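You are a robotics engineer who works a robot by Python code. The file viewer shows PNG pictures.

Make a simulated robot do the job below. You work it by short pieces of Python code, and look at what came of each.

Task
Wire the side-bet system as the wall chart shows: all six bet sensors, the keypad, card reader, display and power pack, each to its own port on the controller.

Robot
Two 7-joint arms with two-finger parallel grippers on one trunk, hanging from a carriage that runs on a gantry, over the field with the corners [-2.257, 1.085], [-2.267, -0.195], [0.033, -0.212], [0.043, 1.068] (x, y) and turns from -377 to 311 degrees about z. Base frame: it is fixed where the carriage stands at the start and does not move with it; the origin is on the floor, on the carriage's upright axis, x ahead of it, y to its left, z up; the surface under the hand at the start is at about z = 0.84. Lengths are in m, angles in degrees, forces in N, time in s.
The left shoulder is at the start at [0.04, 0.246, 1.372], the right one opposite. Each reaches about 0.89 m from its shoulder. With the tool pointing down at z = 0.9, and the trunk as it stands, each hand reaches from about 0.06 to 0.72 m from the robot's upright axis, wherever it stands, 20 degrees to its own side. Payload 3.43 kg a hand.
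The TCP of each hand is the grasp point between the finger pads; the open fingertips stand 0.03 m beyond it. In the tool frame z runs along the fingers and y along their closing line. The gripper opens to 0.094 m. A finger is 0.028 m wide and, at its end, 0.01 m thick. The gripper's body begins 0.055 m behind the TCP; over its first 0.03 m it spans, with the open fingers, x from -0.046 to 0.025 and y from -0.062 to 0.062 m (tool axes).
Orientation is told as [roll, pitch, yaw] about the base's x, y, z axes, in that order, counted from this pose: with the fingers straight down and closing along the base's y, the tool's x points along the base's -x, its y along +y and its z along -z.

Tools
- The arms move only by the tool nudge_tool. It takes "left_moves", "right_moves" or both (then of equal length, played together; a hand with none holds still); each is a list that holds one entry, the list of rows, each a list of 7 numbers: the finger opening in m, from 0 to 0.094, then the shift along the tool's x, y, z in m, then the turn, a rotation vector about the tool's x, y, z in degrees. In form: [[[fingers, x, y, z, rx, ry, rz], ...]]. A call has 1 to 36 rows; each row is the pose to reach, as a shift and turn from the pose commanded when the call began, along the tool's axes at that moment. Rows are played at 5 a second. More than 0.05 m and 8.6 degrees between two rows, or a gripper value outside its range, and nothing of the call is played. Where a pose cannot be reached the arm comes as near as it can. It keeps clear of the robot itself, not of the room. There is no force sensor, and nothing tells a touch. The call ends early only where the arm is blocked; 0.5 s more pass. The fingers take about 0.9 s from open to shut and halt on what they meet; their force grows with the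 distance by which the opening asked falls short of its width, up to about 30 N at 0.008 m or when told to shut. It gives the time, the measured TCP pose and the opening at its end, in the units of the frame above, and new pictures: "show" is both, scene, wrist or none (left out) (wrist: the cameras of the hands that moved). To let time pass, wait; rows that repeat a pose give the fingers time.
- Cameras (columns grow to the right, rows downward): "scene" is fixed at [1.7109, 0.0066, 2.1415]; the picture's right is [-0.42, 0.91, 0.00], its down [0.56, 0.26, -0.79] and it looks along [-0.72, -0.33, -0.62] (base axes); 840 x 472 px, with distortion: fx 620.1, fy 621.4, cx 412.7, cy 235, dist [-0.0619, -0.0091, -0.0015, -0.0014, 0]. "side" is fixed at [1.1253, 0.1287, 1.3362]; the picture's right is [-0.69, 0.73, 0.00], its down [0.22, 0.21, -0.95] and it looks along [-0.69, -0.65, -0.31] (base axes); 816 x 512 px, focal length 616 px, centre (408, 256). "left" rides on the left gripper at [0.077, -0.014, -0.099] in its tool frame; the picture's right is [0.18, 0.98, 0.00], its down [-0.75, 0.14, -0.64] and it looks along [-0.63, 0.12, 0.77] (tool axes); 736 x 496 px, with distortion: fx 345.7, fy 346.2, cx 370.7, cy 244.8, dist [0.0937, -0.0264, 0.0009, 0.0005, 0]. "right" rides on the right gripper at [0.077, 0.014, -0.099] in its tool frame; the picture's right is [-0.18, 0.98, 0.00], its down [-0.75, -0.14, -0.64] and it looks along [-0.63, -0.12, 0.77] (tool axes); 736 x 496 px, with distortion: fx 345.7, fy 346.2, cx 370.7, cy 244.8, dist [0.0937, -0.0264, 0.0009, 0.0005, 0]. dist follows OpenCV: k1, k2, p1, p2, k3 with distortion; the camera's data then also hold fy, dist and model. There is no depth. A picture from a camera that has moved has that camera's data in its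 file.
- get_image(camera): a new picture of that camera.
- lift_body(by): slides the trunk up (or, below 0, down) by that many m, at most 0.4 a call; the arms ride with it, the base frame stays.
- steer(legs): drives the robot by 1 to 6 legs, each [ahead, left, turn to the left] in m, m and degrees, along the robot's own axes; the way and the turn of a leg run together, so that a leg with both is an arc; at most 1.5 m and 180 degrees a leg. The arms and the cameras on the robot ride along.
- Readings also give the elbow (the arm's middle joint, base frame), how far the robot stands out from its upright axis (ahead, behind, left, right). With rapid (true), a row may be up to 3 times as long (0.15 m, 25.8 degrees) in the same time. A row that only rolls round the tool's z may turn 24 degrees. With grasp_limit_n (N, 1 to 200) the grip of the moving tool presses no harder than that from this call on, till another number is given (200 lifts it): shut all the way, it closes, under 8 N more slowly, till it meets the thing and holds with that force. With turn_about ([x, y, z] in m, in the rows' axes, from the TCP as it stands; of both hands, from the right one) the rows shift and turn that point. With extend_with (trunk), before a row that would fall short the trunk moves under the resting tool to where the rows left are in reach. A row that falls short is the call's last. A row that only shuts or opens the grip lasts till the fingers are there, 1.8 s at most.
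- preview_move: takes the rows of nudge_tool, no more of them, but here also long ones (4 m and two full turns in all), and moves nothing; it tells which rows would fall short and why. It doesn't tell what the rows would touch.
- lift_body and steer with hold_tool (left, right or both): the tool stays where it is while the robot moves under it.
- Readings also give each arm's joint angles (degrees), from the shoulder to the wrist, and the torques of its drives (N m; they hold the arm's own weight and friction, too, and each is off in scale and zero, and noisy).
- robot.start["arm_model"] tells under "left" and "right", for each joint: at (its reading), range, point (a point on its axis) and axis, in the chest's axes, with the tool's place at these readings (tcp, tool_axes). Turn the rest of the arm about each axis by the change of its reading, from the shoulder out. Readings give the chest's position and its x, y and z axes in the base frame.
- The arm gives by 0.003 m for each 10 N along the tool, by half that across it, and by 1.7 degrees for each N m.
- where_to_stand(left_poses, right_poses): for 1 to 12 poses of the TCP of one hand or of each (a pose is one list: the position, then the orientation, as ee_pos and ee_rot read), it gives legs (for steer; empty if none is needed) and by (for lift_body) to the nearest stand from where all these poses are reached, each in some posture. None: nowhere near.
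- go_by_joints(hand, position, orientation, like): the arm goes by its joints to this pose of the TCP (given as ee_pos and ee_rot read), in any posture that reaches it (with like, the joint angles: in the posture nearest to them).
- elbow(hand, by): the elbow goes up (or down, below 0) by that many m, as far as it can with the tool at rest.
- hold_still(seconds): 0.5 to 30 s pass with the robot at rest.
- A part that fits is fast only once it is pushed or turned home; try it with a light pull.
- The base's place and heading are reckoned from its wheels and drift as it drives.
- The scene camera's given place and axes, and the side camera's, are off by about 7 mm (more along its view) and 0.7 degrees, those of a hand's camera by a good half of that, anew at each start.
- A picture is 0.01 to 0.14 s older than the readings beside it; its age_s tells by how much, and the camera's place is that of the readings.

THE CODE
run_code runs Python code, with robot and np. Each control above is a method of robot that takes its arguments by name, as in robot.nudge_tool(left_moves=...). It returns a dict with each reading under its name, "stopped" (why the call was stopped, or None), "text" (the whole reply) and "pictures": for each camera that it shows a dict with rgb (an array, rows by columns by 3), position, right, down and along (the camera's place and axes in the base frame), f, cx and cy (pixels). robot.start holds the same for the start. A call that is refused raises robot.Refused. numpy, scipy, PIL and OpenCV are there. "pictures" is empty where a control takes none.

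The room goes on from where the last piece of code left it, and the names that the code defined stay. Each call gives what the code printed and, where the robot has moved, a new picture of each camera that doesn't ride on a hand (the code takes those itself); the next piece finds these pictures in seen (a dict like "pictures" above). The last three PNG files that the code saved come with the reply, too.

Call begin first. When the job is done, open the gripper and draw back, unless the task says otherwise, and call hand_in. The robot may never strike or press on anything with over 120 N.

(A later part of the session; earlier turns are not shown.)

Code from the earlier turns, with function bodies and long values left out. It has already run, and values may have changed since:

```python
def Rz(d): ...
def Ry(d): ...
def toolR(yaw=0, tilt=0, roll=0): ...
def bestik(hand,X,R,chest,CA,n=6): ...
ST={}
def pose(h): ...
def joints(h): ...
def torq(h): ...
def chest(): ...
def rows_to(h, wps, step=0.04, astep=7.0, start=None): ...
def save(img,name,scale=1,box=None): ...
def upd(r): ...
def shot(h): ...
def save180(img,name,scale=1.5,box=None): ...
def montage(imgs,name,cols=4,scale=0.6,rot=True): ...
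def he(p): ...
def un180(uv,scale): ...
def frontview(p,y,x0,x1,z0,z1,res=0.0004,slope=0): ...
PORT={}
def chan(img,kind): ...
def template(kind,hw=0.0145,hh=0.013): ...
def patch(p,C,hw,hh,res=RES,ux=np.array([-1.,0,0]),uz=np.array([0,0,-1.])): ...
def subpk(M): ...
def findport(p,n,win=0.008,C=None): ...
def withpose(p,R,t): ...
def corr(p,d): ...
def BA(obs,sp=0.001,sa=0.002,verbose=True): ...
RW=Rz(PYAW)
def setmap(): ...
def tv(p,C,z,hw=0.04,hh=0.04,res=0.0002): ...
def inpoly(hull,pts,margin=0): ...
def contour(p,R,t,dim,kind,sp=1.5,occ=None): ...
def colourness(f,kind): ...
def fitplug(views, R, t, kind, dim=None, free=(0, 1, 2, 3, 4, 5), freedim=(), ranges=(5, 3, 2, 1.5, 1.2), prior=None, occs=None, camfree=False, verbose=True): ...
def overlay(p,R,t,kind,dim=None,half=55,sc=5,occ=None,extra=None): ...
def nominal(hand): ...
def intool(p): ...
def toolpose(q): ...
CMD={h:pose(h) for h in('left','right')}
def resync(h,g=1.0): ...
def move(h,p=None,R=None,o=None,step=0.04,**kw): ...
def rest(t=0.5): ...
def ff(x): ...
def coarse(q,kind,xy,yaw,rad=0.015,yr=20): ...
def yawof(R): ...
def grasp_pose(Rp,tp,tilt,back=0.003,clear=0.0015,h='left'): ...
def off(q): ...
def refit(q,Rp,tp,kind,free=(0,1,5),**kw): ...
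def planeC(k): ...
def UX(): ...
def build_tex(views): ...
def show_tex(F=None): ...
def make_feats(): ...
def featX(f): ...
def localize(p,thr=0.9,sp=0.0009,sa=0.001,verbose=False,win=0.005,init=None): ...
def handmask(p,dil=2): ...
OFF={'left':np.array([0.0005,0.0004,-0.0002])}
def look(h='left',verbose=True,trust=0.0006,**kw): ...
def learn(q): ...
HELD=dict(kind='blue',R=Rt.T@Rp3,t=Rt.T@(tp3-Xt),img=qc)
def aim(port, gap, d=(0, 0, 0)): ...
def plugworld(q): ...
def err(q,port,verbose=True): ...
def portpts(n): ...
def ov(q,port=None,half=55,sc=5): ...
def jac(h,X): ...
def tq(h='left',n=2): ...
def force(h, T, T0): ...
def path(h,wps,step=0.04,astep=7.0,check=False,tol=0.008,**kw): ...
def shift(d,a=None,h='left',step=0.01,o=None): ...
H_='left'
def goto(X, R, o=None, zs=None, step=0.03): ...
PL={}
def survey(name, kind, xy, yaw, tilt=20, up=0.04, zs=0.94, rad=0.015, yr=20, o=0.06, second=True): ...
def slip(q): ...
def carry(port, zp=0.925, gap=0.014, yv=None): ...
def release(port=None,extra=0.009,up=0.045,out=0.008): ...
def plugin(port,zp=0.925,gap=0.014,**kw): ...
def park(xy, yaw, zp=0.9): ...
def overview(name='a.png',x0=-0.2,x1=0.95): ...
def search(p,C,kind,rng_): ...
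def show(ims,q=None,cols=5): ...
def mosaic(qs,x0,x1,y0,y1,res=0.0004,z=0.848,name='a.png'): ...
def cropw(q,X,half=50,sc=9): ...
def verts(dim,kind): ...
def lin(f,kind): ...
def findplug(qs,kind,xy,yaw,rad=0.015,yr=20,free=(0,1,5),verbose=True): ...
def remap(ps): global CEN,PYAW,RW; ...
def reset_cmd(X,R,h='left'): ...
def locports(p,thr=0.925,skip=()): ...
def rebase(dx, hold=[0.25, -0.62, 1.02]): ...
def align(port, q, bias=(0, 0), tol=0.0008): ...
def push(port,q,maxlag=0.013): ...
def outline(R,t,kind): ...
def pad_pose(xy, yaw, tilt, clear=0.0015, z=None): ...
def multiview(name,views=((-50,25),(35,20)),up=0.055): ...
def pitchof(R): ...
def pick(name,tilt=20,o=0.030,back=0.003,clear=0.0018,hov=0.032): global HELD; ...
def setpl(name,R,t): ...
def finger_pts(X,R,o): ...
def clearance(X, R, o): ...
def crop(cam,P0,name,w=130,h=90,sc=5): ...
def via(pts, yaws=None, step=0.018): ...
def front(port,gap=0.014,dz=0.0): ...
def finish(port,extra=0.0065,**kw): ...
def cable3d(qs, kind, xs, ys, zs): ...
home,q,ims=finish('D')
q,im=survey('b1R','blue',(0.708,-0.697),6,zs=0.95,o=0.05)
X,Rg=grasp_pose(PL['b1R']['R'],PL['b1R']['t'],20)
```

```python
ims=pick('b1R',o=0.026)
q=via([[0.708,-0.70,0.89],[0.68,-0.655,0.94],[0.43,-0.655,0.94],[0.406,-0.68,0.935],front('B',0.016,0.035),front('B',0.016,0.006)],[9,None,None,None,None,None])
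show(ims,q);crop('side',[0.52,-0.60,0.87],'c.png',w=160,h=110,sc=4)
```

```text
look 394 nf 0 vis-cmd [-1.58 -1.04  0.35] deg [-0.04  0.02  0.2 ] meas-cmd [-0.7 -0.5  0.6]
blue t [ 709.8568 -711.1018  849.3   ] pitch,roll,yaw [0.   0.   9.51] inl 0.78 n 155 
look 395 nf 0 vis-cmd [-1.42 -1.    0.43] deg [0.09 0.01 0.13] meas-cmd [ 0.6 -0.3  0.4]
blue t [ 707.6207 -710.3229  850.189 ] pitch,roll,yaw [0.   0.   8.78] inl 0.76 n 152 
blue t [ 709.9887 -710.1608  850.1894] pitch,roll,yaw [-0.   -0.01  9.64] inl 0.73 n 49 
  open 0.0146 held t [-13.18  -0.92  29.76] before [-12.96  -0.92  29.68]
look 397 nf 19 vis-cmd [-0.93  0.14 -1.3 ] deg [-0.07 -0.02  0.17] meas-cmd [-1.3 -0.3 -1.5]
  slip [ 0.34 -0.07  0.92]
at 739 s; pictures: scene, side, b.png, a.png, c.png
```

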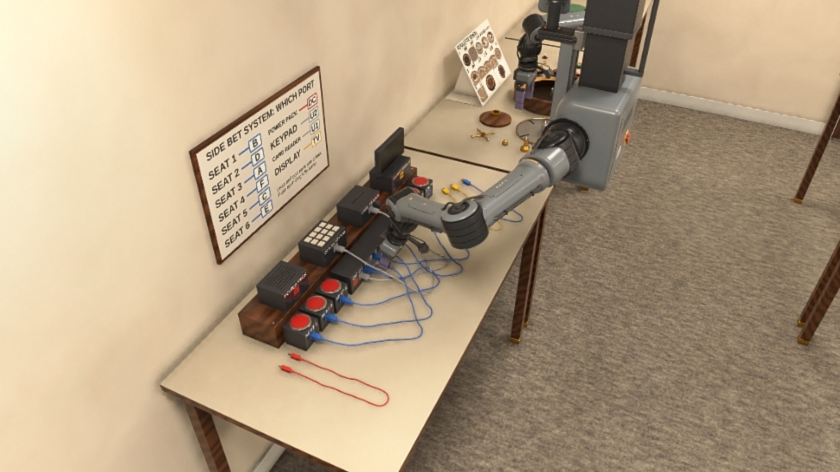

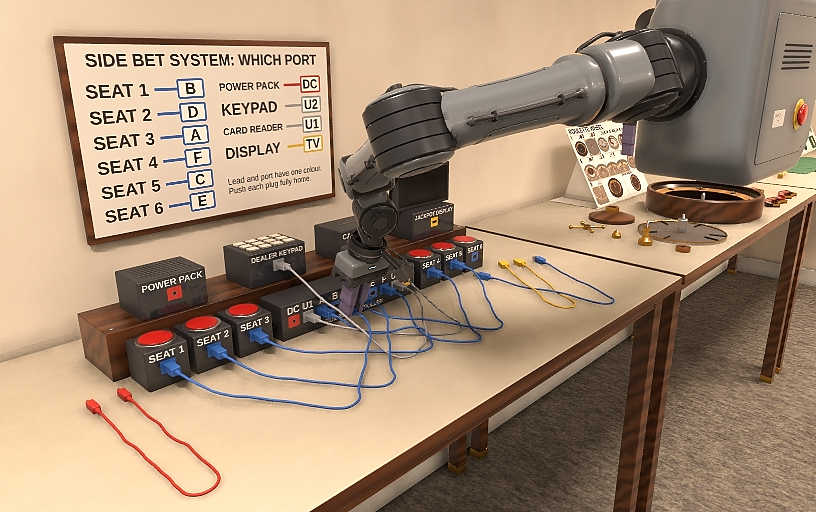

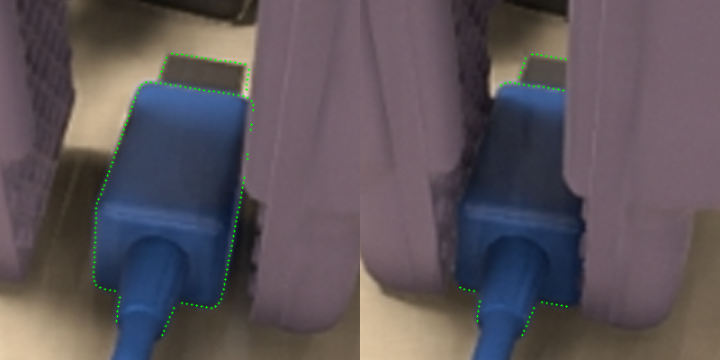

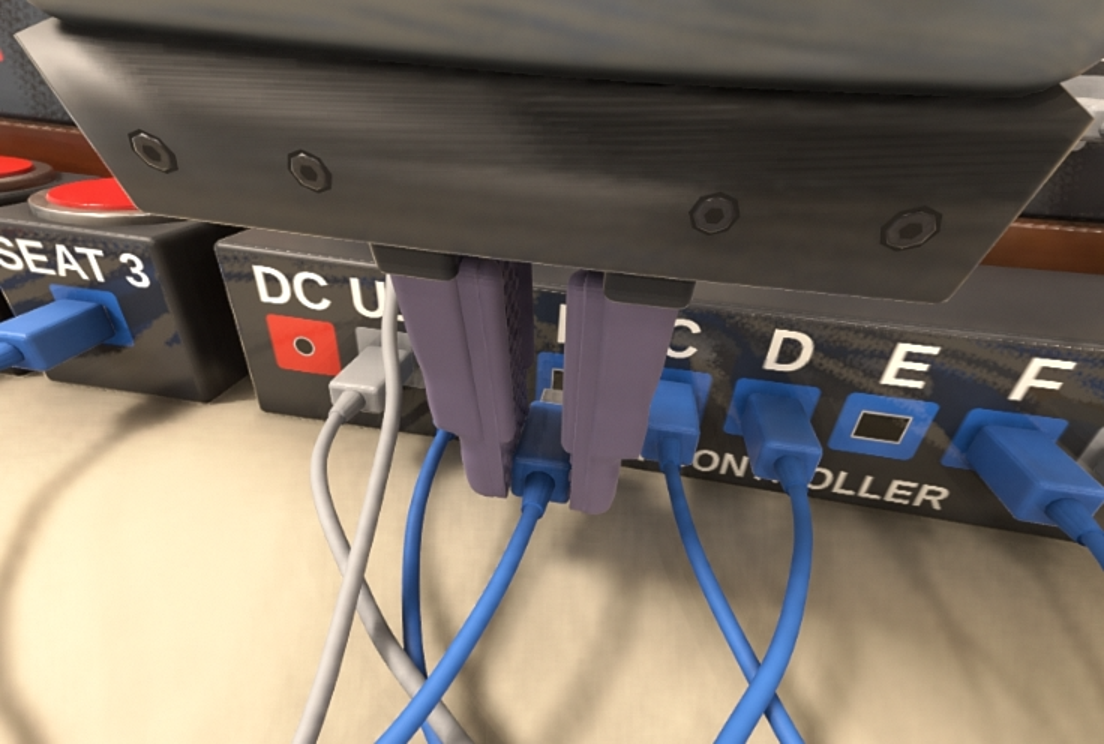

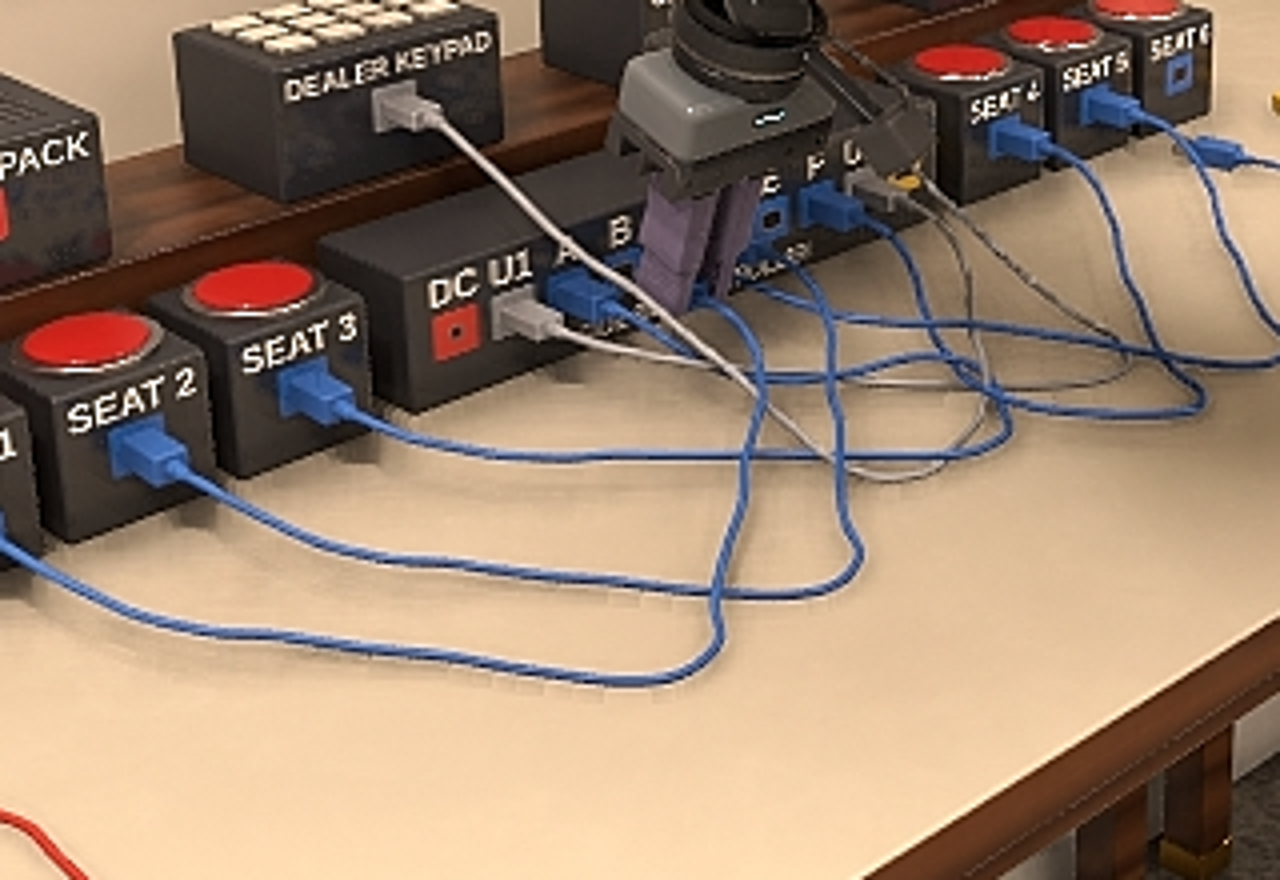

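```python
X,R=aim('B',-0.0114);print(clearance(X,R,0.0148),clearance(X,R,0.0215))
home,q,ims=finish('B',extra=0.0058);show(ims,q)
```

```text
{'face': np.float64(2.3), 'A': np.float64(7.0), 'C': np.float64(7.4)} {'face': np.float64(2.3), 'A': np.float64(3.7), 'C': np.float64(4.1)}
look 398 nf 16 vis-cmd [-1.68 -0.23 -0.74] deg [-0.09 -0.04  0.19] meas-cmd [-0.9  0.1 -0.9]
  tip-port mm (side,out,up) [-0.62 12.58  0.61] deg [-0.09 -0.04  0.19]
look 399 nf 15 vis-cmd [-1.47 -1.26 -0.39] deg [-0.21 -0.03  0.17] meas-cmd [ 0.5 -1.8  0.5]
  tip-port mm (side,out,up) [0.33 5.88 0.48] deg [-0.21 -0.03  0.17]
look 400 nf 15 vis-cmd [-1.51 -0.59 -0.2 ] deg [-0.13 -0.04  0.2 ] meas-cmd [-1.5 -1.  -0.3]
  tip-port mm (side,out,up) [0.2  3.6  0.43] deg [-0.13 -0.04  0.2 ]
  push nf 14 tip [-0.04 -1.56  0.57] deg [ 0.1  0.2 -0.1] lag 1.4 F [ 1.6 -2.4 -0.9] slip [ 0.36 -0.    0.92]
  push nf 14 tip [-0.03 -4.68  0.6 ] deg [ 0.1  0.2 -0.2] lag 2.2 F [ 2.3 -4.3 -2.2] slip [ 0.35 -0.08  0.92]
  push nf 14 tip [ 0.03 -6.33  0.57] deg [ 0.3  0.3 -0.3] lag 4.5 F [ 3.6 -7.8 -4. ] slip [ 0.36 -0.03  0.92]
  push nf 13 tip [  0.02 -10.65   0.54] deg [ 0.4  0.2 -0.2] lag 4.1 F [ 2.3 -6.4 -1.8] slip [ 0.35 -0.06  0.92]
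  push nf 13 tip [ -0.01 -10.85   0.47] deg [ 0.6  0.2 -0.2] lag 7.9 F [  2.8 -11.9  -4.6] slip [ 0.46 -0.08  0.91]
look 406 nf 14 vis-cmd [-1.45 -1.07  0.05] deg [ 0.06  0.17 -0.07] meas-cmd [-0.2 -0.6 -0.1]
  tip-port mm (side,out,up) [  0.02 -10.84   0.58] deg [ 0.06  0.17 -0.07]
  HOME B
at 752 s; pictures: scene, side, b.png, a.png
```

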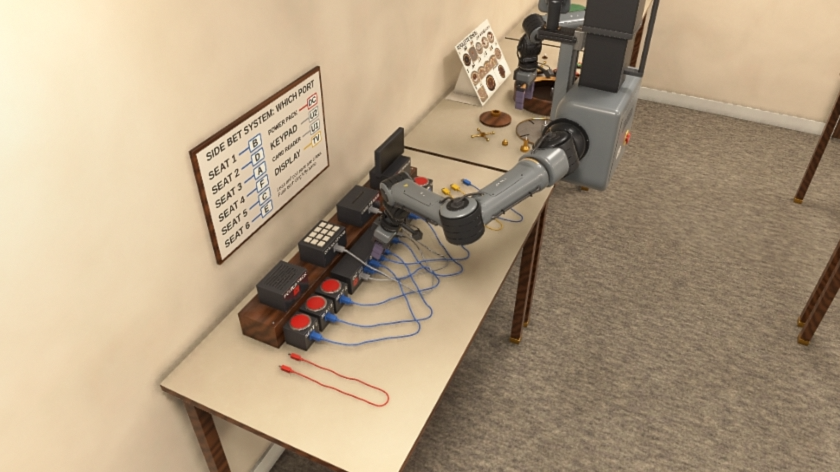

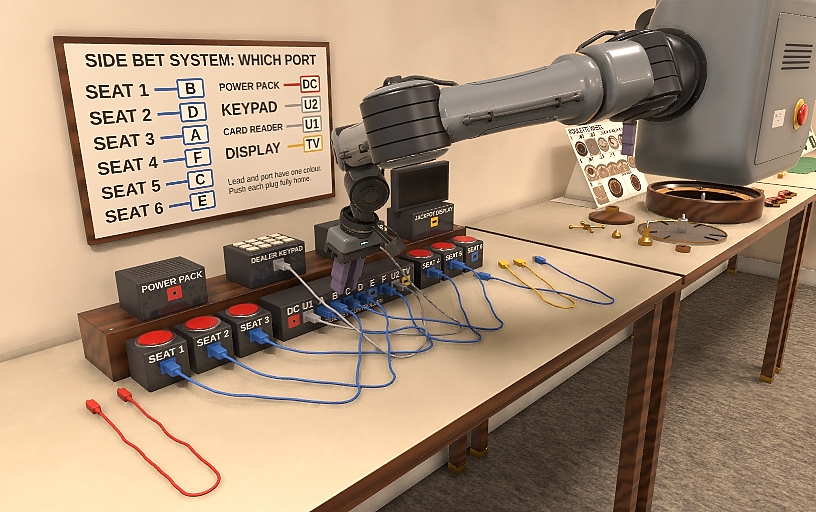

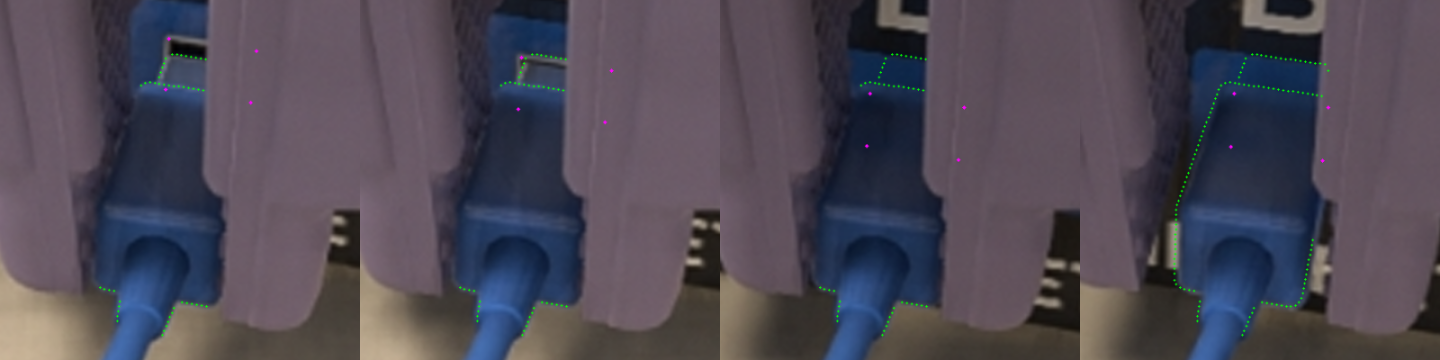

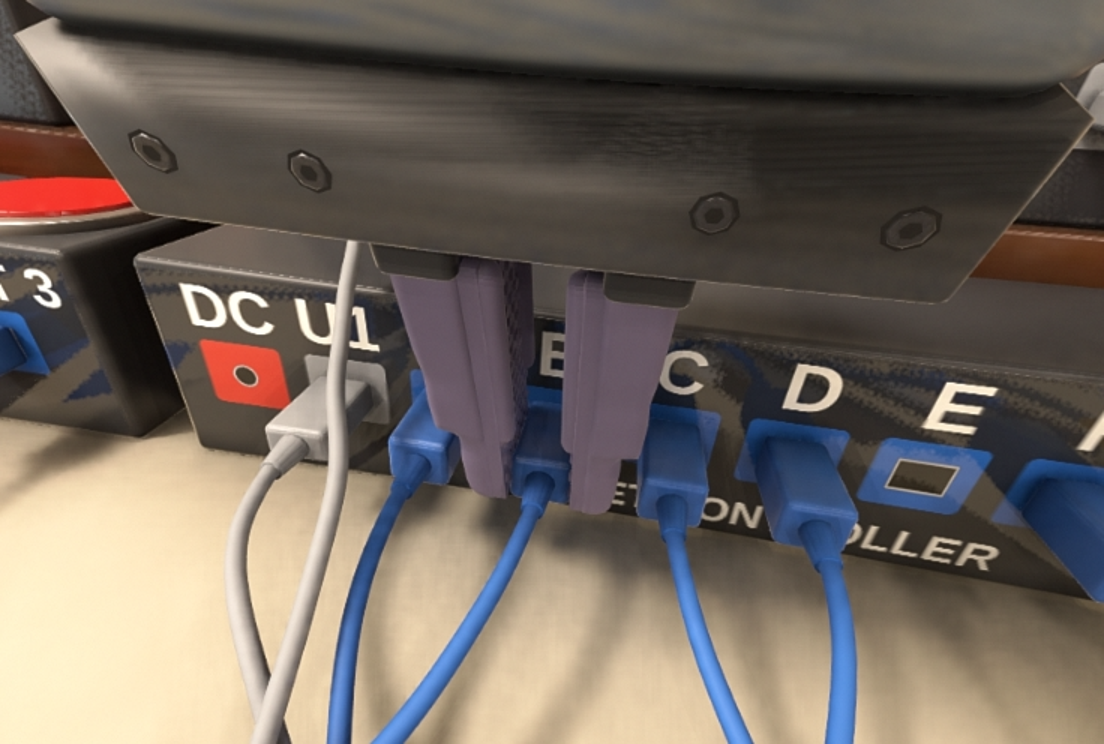

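```python
goto([0.41,-0.665,0.985],toolR(0,20),0.03)
goto([0.76,-0.65,0.985],toolR(10,22),0.094)
qs=[look()]
goto([0.80,-0.66,0.95],toolR(15,25),0.094);qs.append(look())
mosaic(qs,0.70,0.95,-0.82,-0.62,res=0.00025,name='b.png');save180(qs[1],'a.png',1.5)
for x in (0.816,0.866):
  for tilt in (20,30,40):
    X,R=grasp_pose(Rz(0),np.array([x,-0.78,0.849]),tilt)
    rows,_=rows_to(H_,[(X,R,0.03)],0.3,60,start=CMD[H_]);print(x,tilt,robot.preview_move(left_moves=[rows])['text'][:420])
print(ST['text'][:1500])
```

```text
look 408 nf 9 vis-cmd [-0.26 -2.84  1.88] deg [ 0.01  0.19 -0.01] meas-cmd [ 0.1 -4.   1.5]
look 409 nf 4 vis-cmd [0.58 0.31 1.17] deg [-0.21 -0.23 -0.12] meas-cmd [ 2.4 -0.1  1.5]
0.816 20 left hand would fall short: row 1 (row 1: the arm is stretched; short by 0.047 m and 6.0 degrees; the last pose is in reach with the trunk moved by -0.2 m; with extend_with the robot looks for a place from which the rows are in reach)
0.816 30 left hand would fall short: row 1 (row 1: the arm is stretched; short by 0.037 m and 5.0 degrees; the last pose is in reach with the trunk moved by -0.1 m; with extend_with the robot looks for a place from which the rows are in reach)
0.816 40 left hand would fall short: row 1 (row 1: the arm is stretched; short by 0.026 m and 4.0 degrees; the last pose is in reach with the trunk moved by -0.05 m; with extend_with the robot looks for a place from which the rows are in reach)
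0.866 20 left hand would fall short: row 1 (row 1: the arm is stretched; short by 0.077 m and 8.0 degrees; no clear posture reaches the last pose from here; with extend_with the robot looks for a place from which the rows are in reach)
0.866 30 left hand would fall short: row 1 (row 1: the arm is stretched; short by 0.066 m and 7.0 degrees; no clear posture reaches the last pose from here; with extend_with the robot looks for a place from which the rows are in reach)
0.866 40 left hand would fall short: row 1 (row 1: the arm is stretched; short by 0.061 m and 9.0 degrees; no clear posture reaches the last pose from here; with extend_with the robot looks for a place from which the rows are in reach)
clock: 758.6
left_ee_pos: [0.8041, -0.6599, 0.9522]
left_ee_rot: [0.1, -25.2, -75.3]
left_opening: 0.0938
left_joint angles: [55.6, 83.0, -75.3, 53.1, -46.6, 12.4, 82.9]
left_joint torques: [7.53, 11.63, 9.02, -0.92, 0.55, -0.03, 0.12]
left_elbow: [0.5982, -0.335, 1.2729]
right_ee_pos: [-0.4022, -0.5277, 1.1373]
right_ee_rot: [0.0, 0.0, -92.6]
right_opening: 0.0938
right_joint angles: [-10.1, 111.0, 16.6, 128.3, -81.2, 19.5, 134.7]
right_joint torques: [7.83, 12.78, 8.02, -2.79, 0.11, -0.16, -0.04]
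right_elbow: [-0.539, -0.2719, 1.4343]
trunk travel left (down, up): [-0.463, 0.318]
robot x, y, heading: [0.0275, -0.2069, -92.4]
stands out: [0.46, 0.094, 0.86, 0.642]
chest position: [0.0264, -0.2065, 1.3093]
chest axes: [[-0.045, -0.999, 0.0], [0.999, -0.045, 0.0], [0.0, 0.0, 1.0]]
at 759 s; pictures: scene, side, b.png, a.png
```

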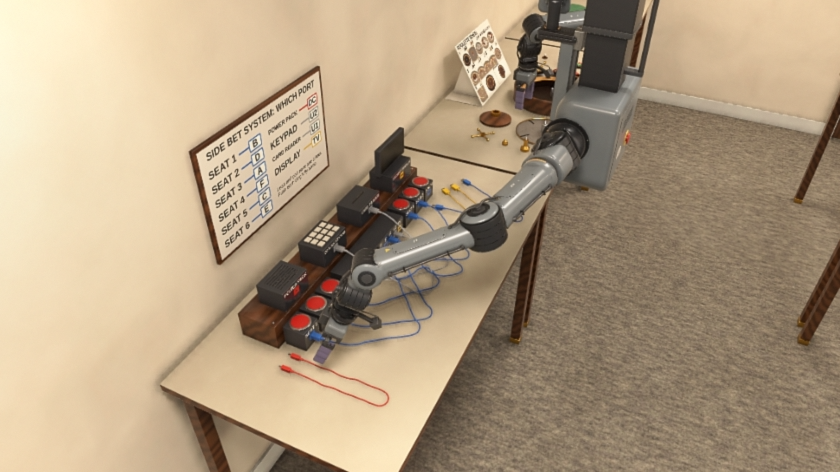

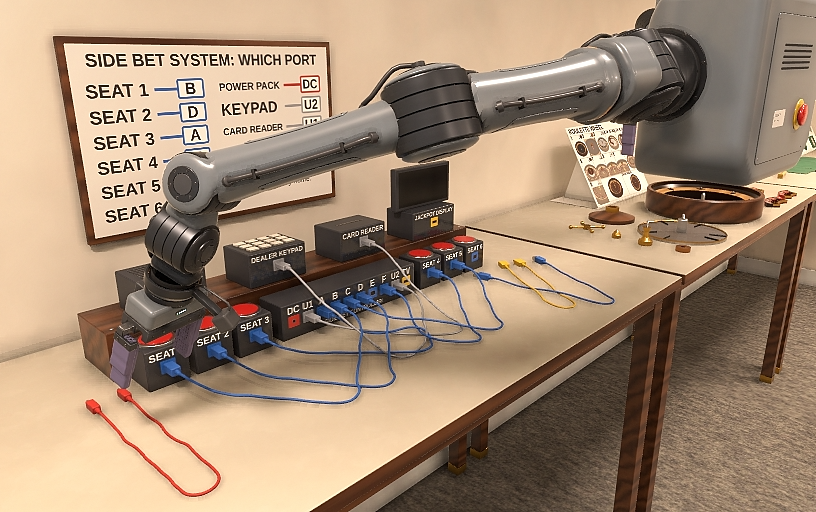

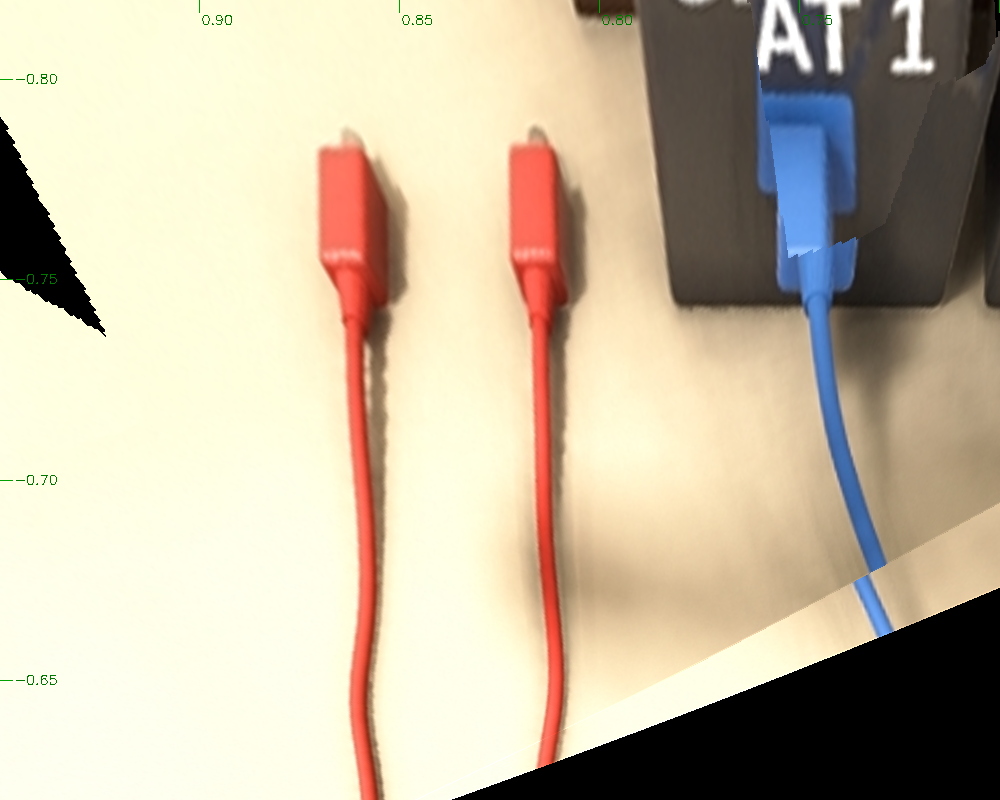

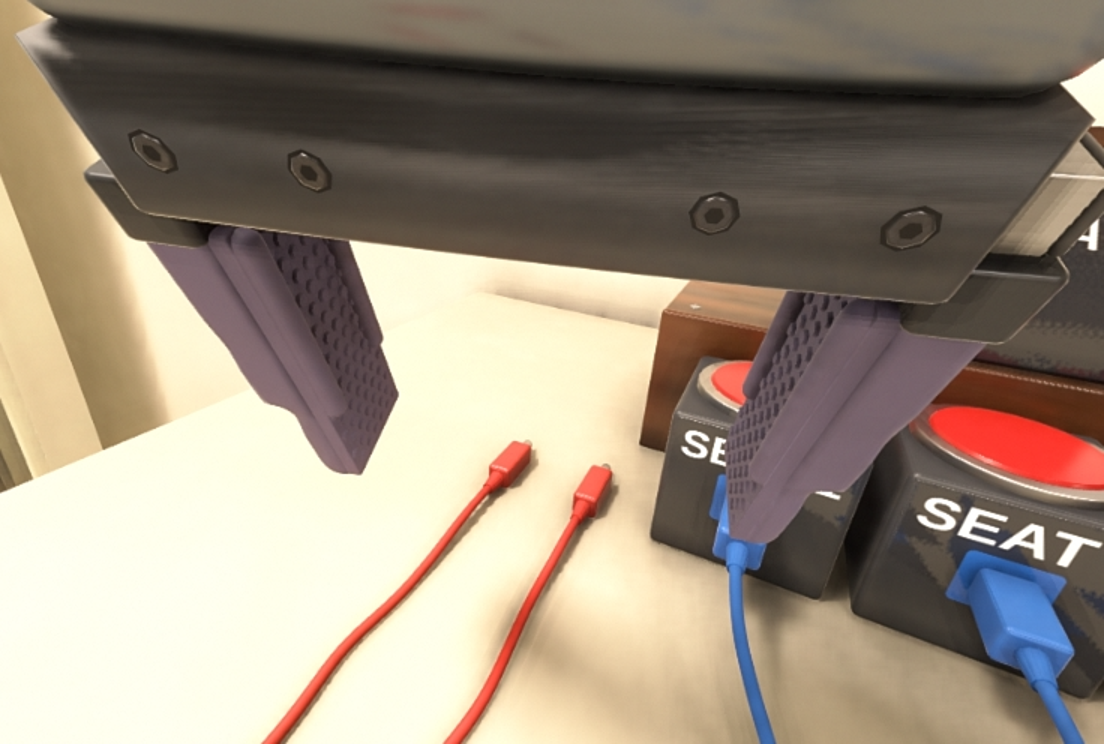

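```python
import re
def reach(X,R):
    rows,_=rows_to(H_,[(X,R,0.03)],0.3,60,start=CMD[H_]);t=robot.preview_move(left_moves=[rows])['text']
    m=re.search(r'short by ([\d.]+) m',t);return 0 if 'every row is in reach' in t else (float(m.group(1))*1000 if m else -1)
for yaw,tilt in((0,20),(20,20),(0,8)):
    print('yaw',yaw,'tilt',tilt)
    for y in(-0.72,-0.69,-0.66,-0.63,-0.60):
        print(y,[reach(*grasp_pose(Rz(yaw),np.array([x,y,0.849]),tilt)) for x in(0.78,0.80,0.82,0.84,0.86)])
HELD_=HELD
for tilt in(15,20,25):
    X,R=grasp_pose(RW,PORT['PP']+[0,-0.016,0],tilt);X[2]+=PORT['PP'][2]-0.849;print('PP',tilt,reach(X,R))
```

```text
yaw 0 tilt 20
-0.72 [0, 0, 12.0, 29.0, 42.0]
-0.69 [0, 0, 0, 12.0, 30.0]
-0.66 [0, 0, 0, 0, 19.0]
-0.63 [0, 0, 0, 0, 6.0]
-0.6 [0, 0, 0, 0, 0]
yaw 20 tilt 20
-0.72 [0, 0, 0, 9.0, 23.0]
-0.69 [0, 0, 0, 0, 9.0]
-0.66 [0, 0, 0, 0, 0]
-0.63 [0, 0, 0, 0, 0]
-0.6 [0, 0, 0, 0, 0]
yaw 0 tilt 8
-0.72 [7.0, 20.0, 31.0, 41.0, 54.0]
-0.69 [0, 0, 17.0, 30.0, 41.0]
-0.66 [0, 0, 0, 18.0, 33.0]
-0.63 [0, 0, 0, 6.0, 24.0]
-0.6 [0, 0, 0, 0, 9.0]
PP 15 0
PP 20 0
PP 25 0
at 759 s; pictures: scene, side
```

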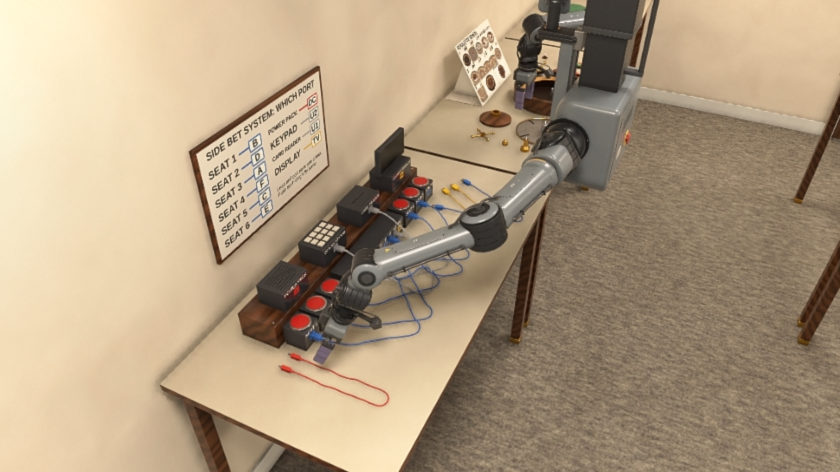

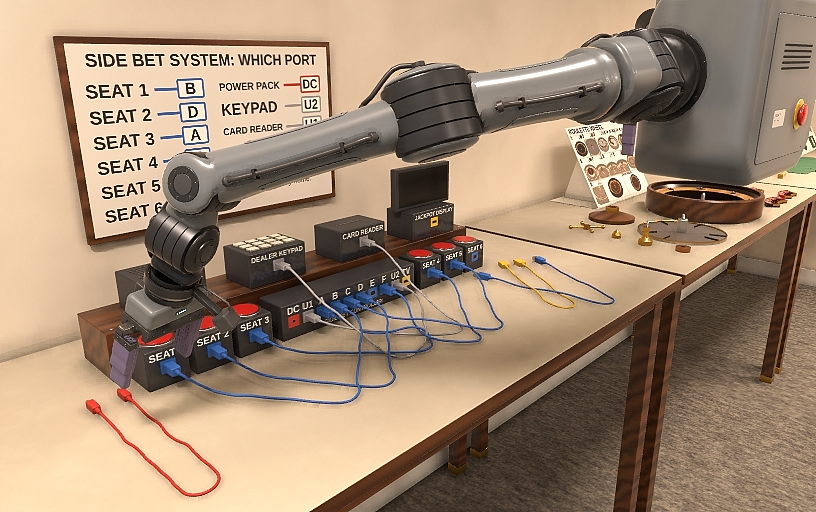

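```python
X,R=pad_pose((0.811,-0.635),0,6,z=0.872);goto(X,R,0.026,zs=0.93);q1=look()
X,R=pad_pose((0.811,-0.635),0,6,clear=0.0012);r=move(H_,X-OFF[H_],R,step=0.008);rest();q=look()
print(OFF,pose(H_)[0]-CMD[H_][0])
save180(q,'a.png',1.4);crop('side',[0.81,-0.64,0.86],'c.png',w=90,h=65,sc=6)
```

```text
look 410 nf 0 vis-cmd [-1.35 -0.34 -0.56] deg [ 0.05 -0.06  0.11] meas-cmd [-0.5 -0.3  1.5]
  !! STOP [-0.4952 -0.9405  3.0024] ['left hand out of reach, approached as far as the arm can: row 4 (row 4: joint 3 at its end (1 is at the shoulder); short by 0.003 m and 0.0 degrees)']
look 411 nf 0 vis-cmd [-1.18  0.09 -0.58] deg [-0.13  0.03  0.06] meas-cmd [0.1 0.1 0.1]
{'left': array([-0.0017, -0.0002, -0.0007])} [0.0001 0.0001 0.0001]
at 763 s; pictures: scene, side, a.png, c.png
```

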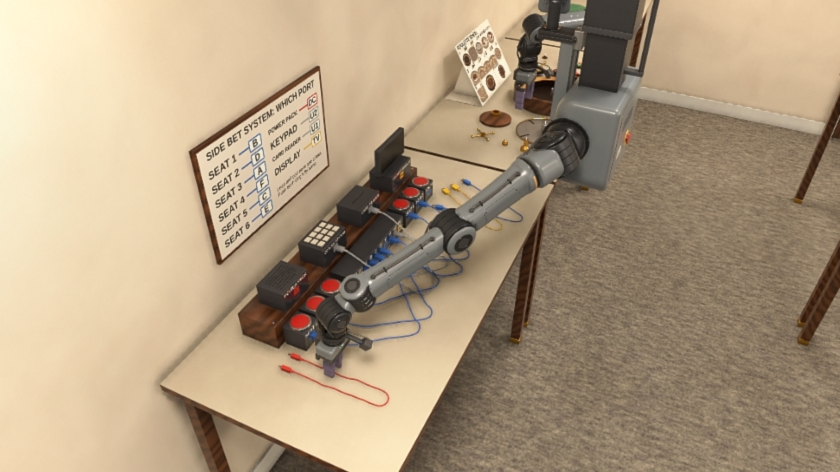

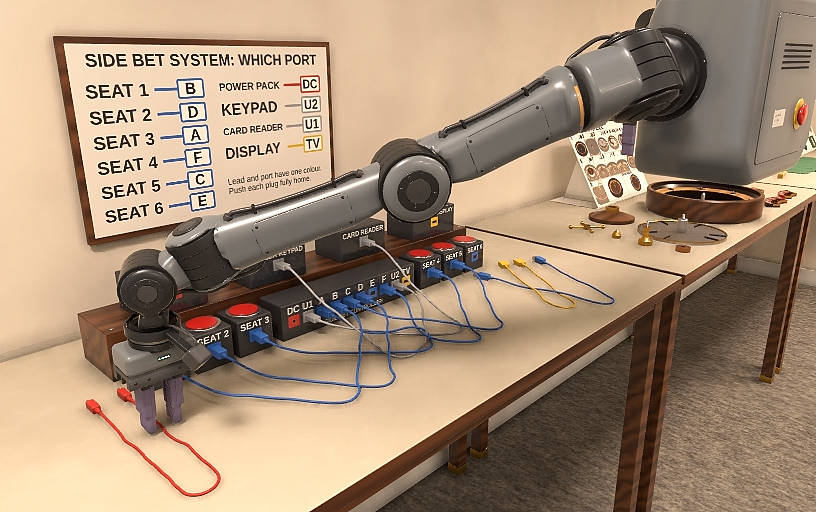

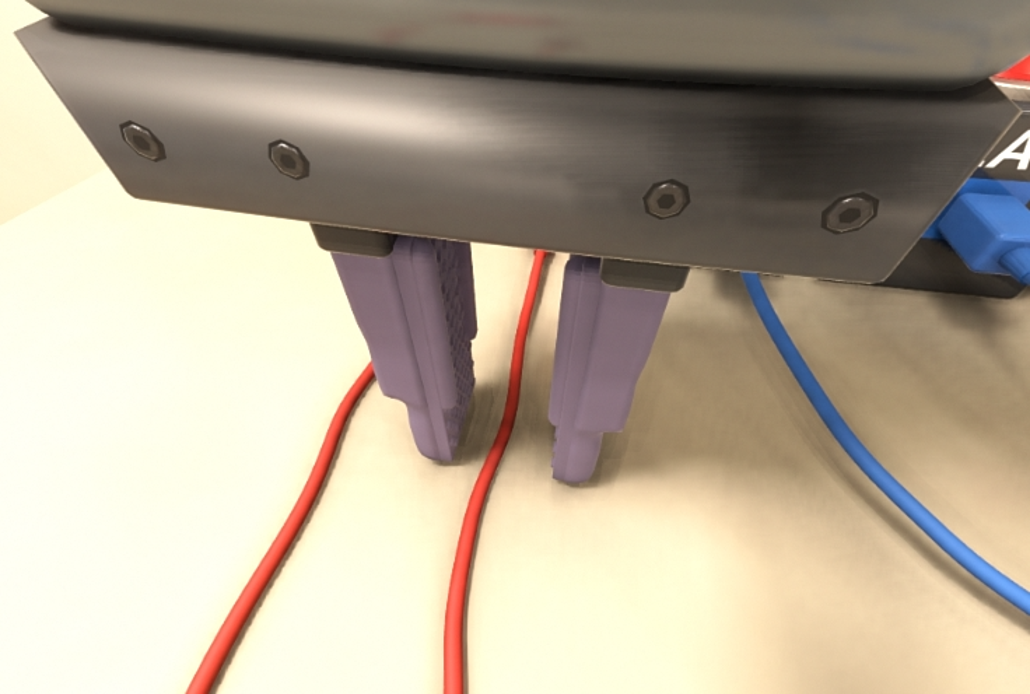

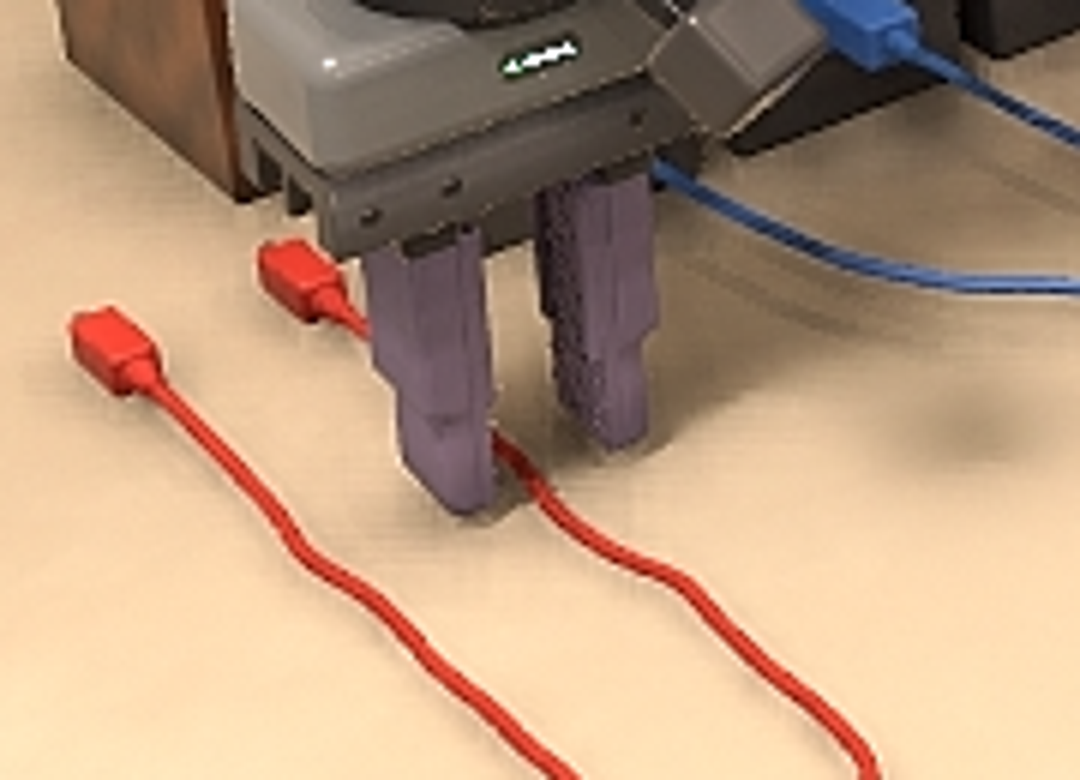

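```python
print(ST['text'][:700])
for h in ('left',):
    m=robot.start['arm_model'][h]
    print([ (j['range']) for j in m['joints']] if isinstance(m,dict) and 'joints' in m else str(m)[:1500])
p,R=CMD[H_]
path(H_,[(p+[-0.01,0.02,0.04],None,None,0.02),(p+[-0.04,0.06,0.07],None,None,0.02)],check=True)
```

```text
clock: 762.7
left_ee_pos: [0.813, -0.6485, 0.875]
left_ee_rot: [0.0, -5.9, -89.9]
left_opening: 0.0265
left_joint angles: [59.3, 54.2, -146.9, 6.1, -4.6, 63.2, 118.0]
left_joint torques: [11.57, 9.64, 1.26, -6.61, -0.02, 0.0, 0.14]
left_elbow: [0.5275, -0.4354, 1.1755]
right_ee_pos: [-0.4022, -0.5277, 1.1373]
right_ee_rot: [0.0, 0.0, -92.6]
right_opening: 0.0938
right_joint angles: [-10.2, 110.9, 16.6, 128.3, -81.2, 19.5, 134.8]
right_joint torques: [7.9, 12.59, 8.13, -2.8, 0.13, -0.14, -0.08]
right_elbow: [-0.539, -0.2719, 1.4343]
trunk travel left (down, up): [-0.463, 0.318]
robot x, y, heading: [0.0275, -0.2069, -92.4]
stands out: [0.446, 0.094, 0.857, 0.642]
chest position: [0.0248, -0.2
{'at': [129.2, -2.12, -111.7, 102.27, -58.56, 33.5, -163.75], 'range': [[-66.0, 170.0], [-23.0, 147.0], [-147.0, 147.0], [2.0, 144.0], [-84.0, 84.0], [-115.0, 115.0], [-172.0, 172.0]], 'point': [[0.04, 0.1732, 0.0], [0.04, 0.2462, 0.0], [0.1187, 0.2424, 0.0642], [0.3089, 0.2046, 0.2043], [0.3446, -0.0573, 0.0983], [0.386, -0.0693, 0.0331], [0.386, -0.0693, -0.0219]], 'axis': [[0.0, -1.0, 0.0], [-0.632, 0.0, 0.775], [-0.7745, 0.037, -0.6315], [0.5978, 0.3696, -0.7114], [-0.8008, 0.2335, -0.5516], [0.2796, 0.9601, 0.0005], [0.0003, -0.0006, 1.0]], 'slides': [False, False, False, False, False, False, False], 'tcp': [0.3859, -0.0692, -0.1569], 'tool_axes': [[-1.0, -0.0003, 0.0003], [-0.0003, 1.0, 0.0006], [-0.0003, 0.0006, -1.0]]}
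every row is in reach
at 763 s; pictures: scene, side
```

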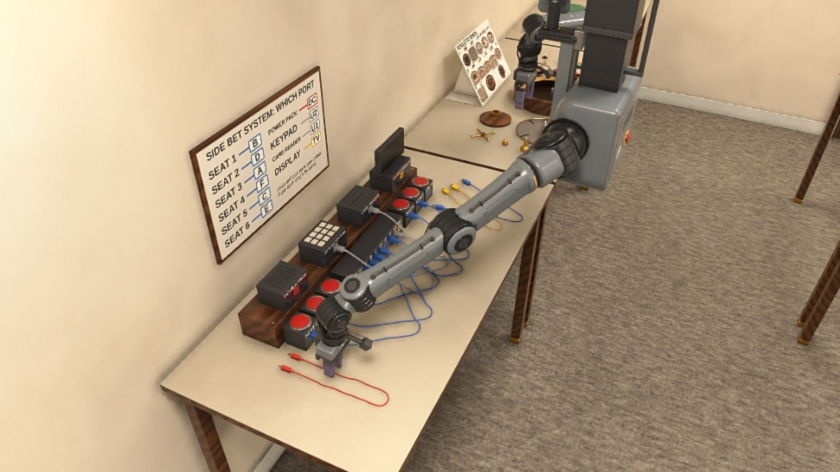

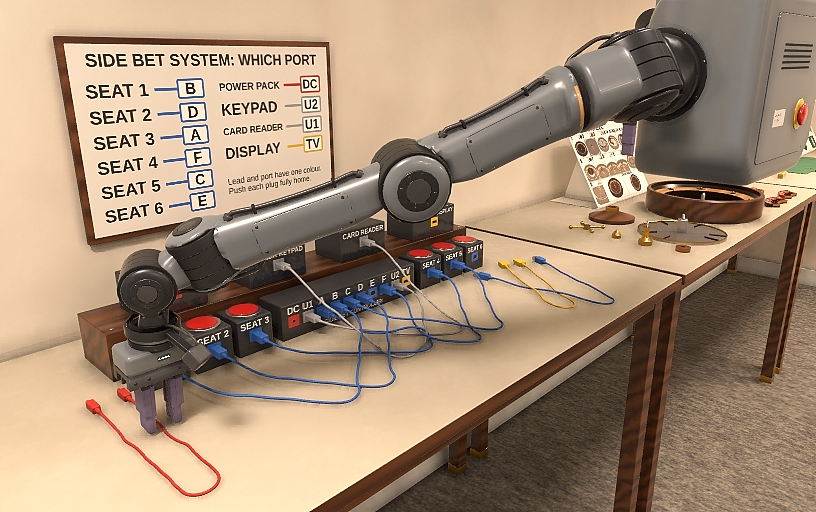

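```python
X,R=pad_pose((0.811,-0.625),0,8,z=0.875);reset_cmd(X-OFF[H_],R)
r=upd(robot.lift_body(by=-0.08,hold_tool='both'));print(r['text'][:900]);resync('right');resync('left')
X,R=pad_pose((0.812,-0.630),0,6,z=0.872);reset_cmd(X-OFF[H_],R);print(joints('left'))
```

```text
clock: 766.6
left_ee_pos: [0.8143, -0.6379, 0.9053]
left_ee_rot: [0.1, -8.0, -89.9]
left_opening: 0.0265
left_joint angles: [90.2, 64.0, -133.2, 23.7, -60.1, 42.2, 65.8]
left_joint torques: [10.67, 0.79, 3.75, -3.71, 0.25, 0.15, 0.14]
left_elbow: [0.5567, -0.4385, 1.21]
right_ee_pos: [-0.4023, -0.5278, 1.1378]
right_ee_rot: [0.0, 0.0, -92.6]
right_opening: 0.0938
right_joint angles: [-1.5, 119.3, 17.0, 125.2, -83.7, 32.2, 131.9]
right_joint torques: [6.77, 11.45, 7.58, -3.84, 0.18, -0.24, -0.03]
right_elbow: [-0.5154, -0.2582, 1.4052]
trunk travel left (down, up): [-0.383, 0.398]
robot x, y, heading: [0.0275, -0.2069, -92.4]
stands out: [0.443, 0.094, 0.859, 0.622]
chest position: [0.0254, -0.2061, 1.2317]
chest axes: [[-0.045, -0.999, 0.0], [0.999, -0.045, 0.0], [0.0, 0.0, 1.0]]
[  85.2   58.5 -141.2   16.1  -55.6   53.1   70.9]
at 768 s; pictures: scene, side
```

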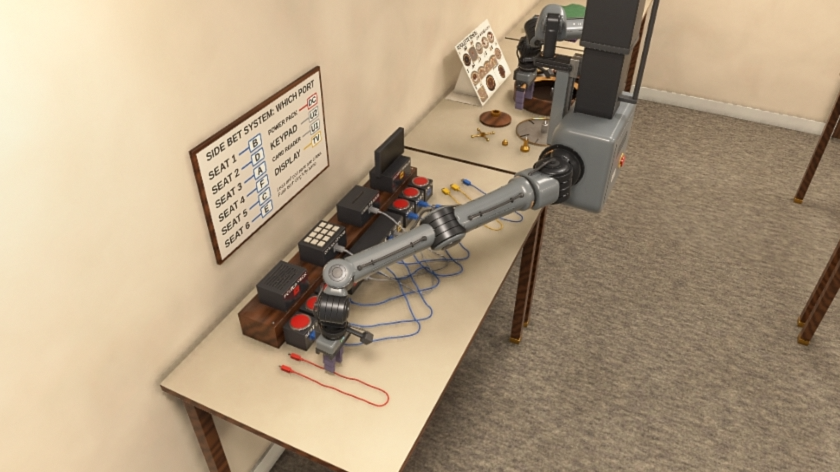

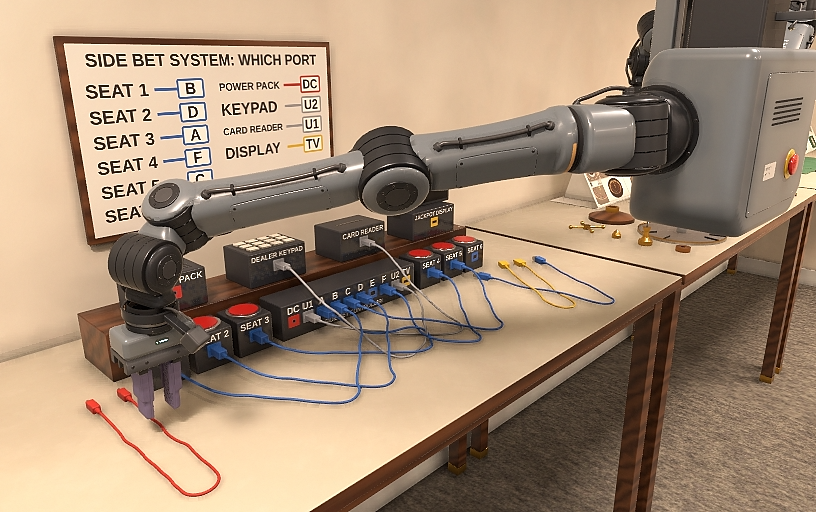

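```python
goto([0.80,-0.63,0.95],toolR(0,12),0.026);print(joints('left'),ST['left_elbow'])
goto([0.76,-0.60,1.0],toolR(0,15),0.026);print(joints('left'),ST['left_elbow'])
```

```text
[ 100.7   75.4 -115.    36.4  -73.2   20.4   56.5] [0.5844, -0.3832, 1.2351]
[ 112.7   92.  -104.7   63.8  -83.1    2.2   64.5] [0.6106, -0.2913, 1.2276]
at 771 s; pictures: scene, side
```

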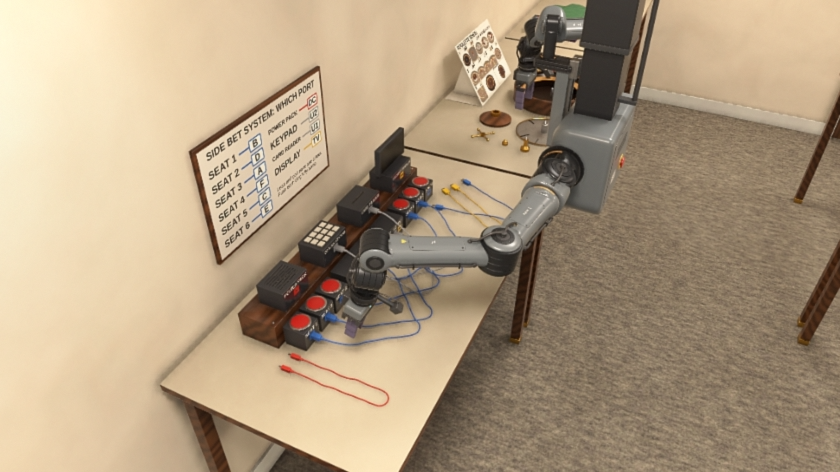

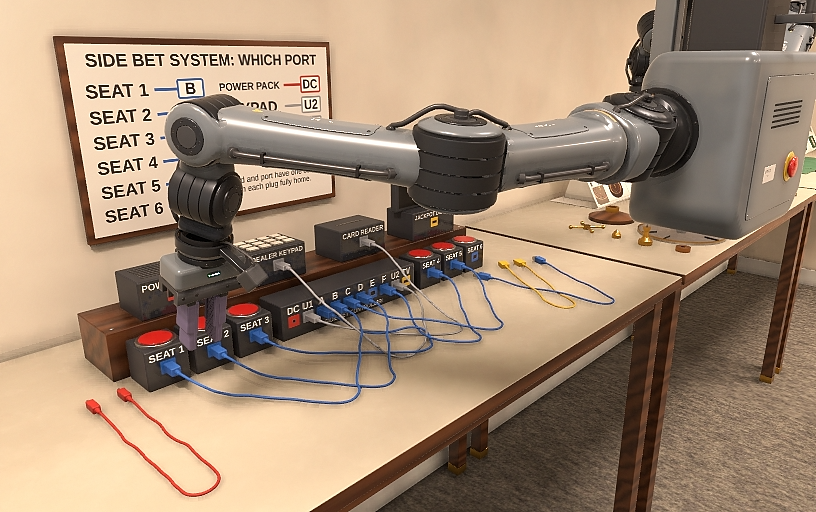

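```python
X,R=pad_pose((0.809,-0.572),0,5,z=0.872);goto(X,R,0.026,zs=0.93);q1=look();print(joints('left'))
X,R=pad_pose((0.809,-0.572),0,5,clear=0.0010);r=move(H_,X-OFF[H_],R,step=0.008);rest();q=look()
print(pose(H_)[0]-CMD[H_][0],joints('left'))
if not r.get('bad'):
    move(H_,o=0.0);rest();print(ST['left_opening']);q=look()
save180(q,'a.png',1.4);crop('side',[0.81,-0.60,0.86],'c.png',w=90,h=65,sc=6)
```

```text
look 412 nf 0 vis-cmd [-0.91  1.9   3.11] deg [-0.11 -0.01 -0.04] meas-cmd [-2.3  1.7  1. ]
[  89.3   76.  -112.2   35.8  -71.6   21.2   56.1]
look 413 nf 0 vis-cmd [-1.66 -0.21 -0.43] deg [-0.09  0.04  0.06] meas-cmd [-1.5 -0.5  0.5]
[-0.0015 -0.0005  0.0005] [  85.6   74.1 -116.7   35.2  -65.1   26.7   60.3]
0.0033
look 414 nf 0 vis-cmd [-1.66 -0.21 -0.46] deg [-0.09  0.04  0.07] meas-cmd [-1.6 -0.5  0.4]
at 776 s; pictures: scene, side, a.png, c.png
```

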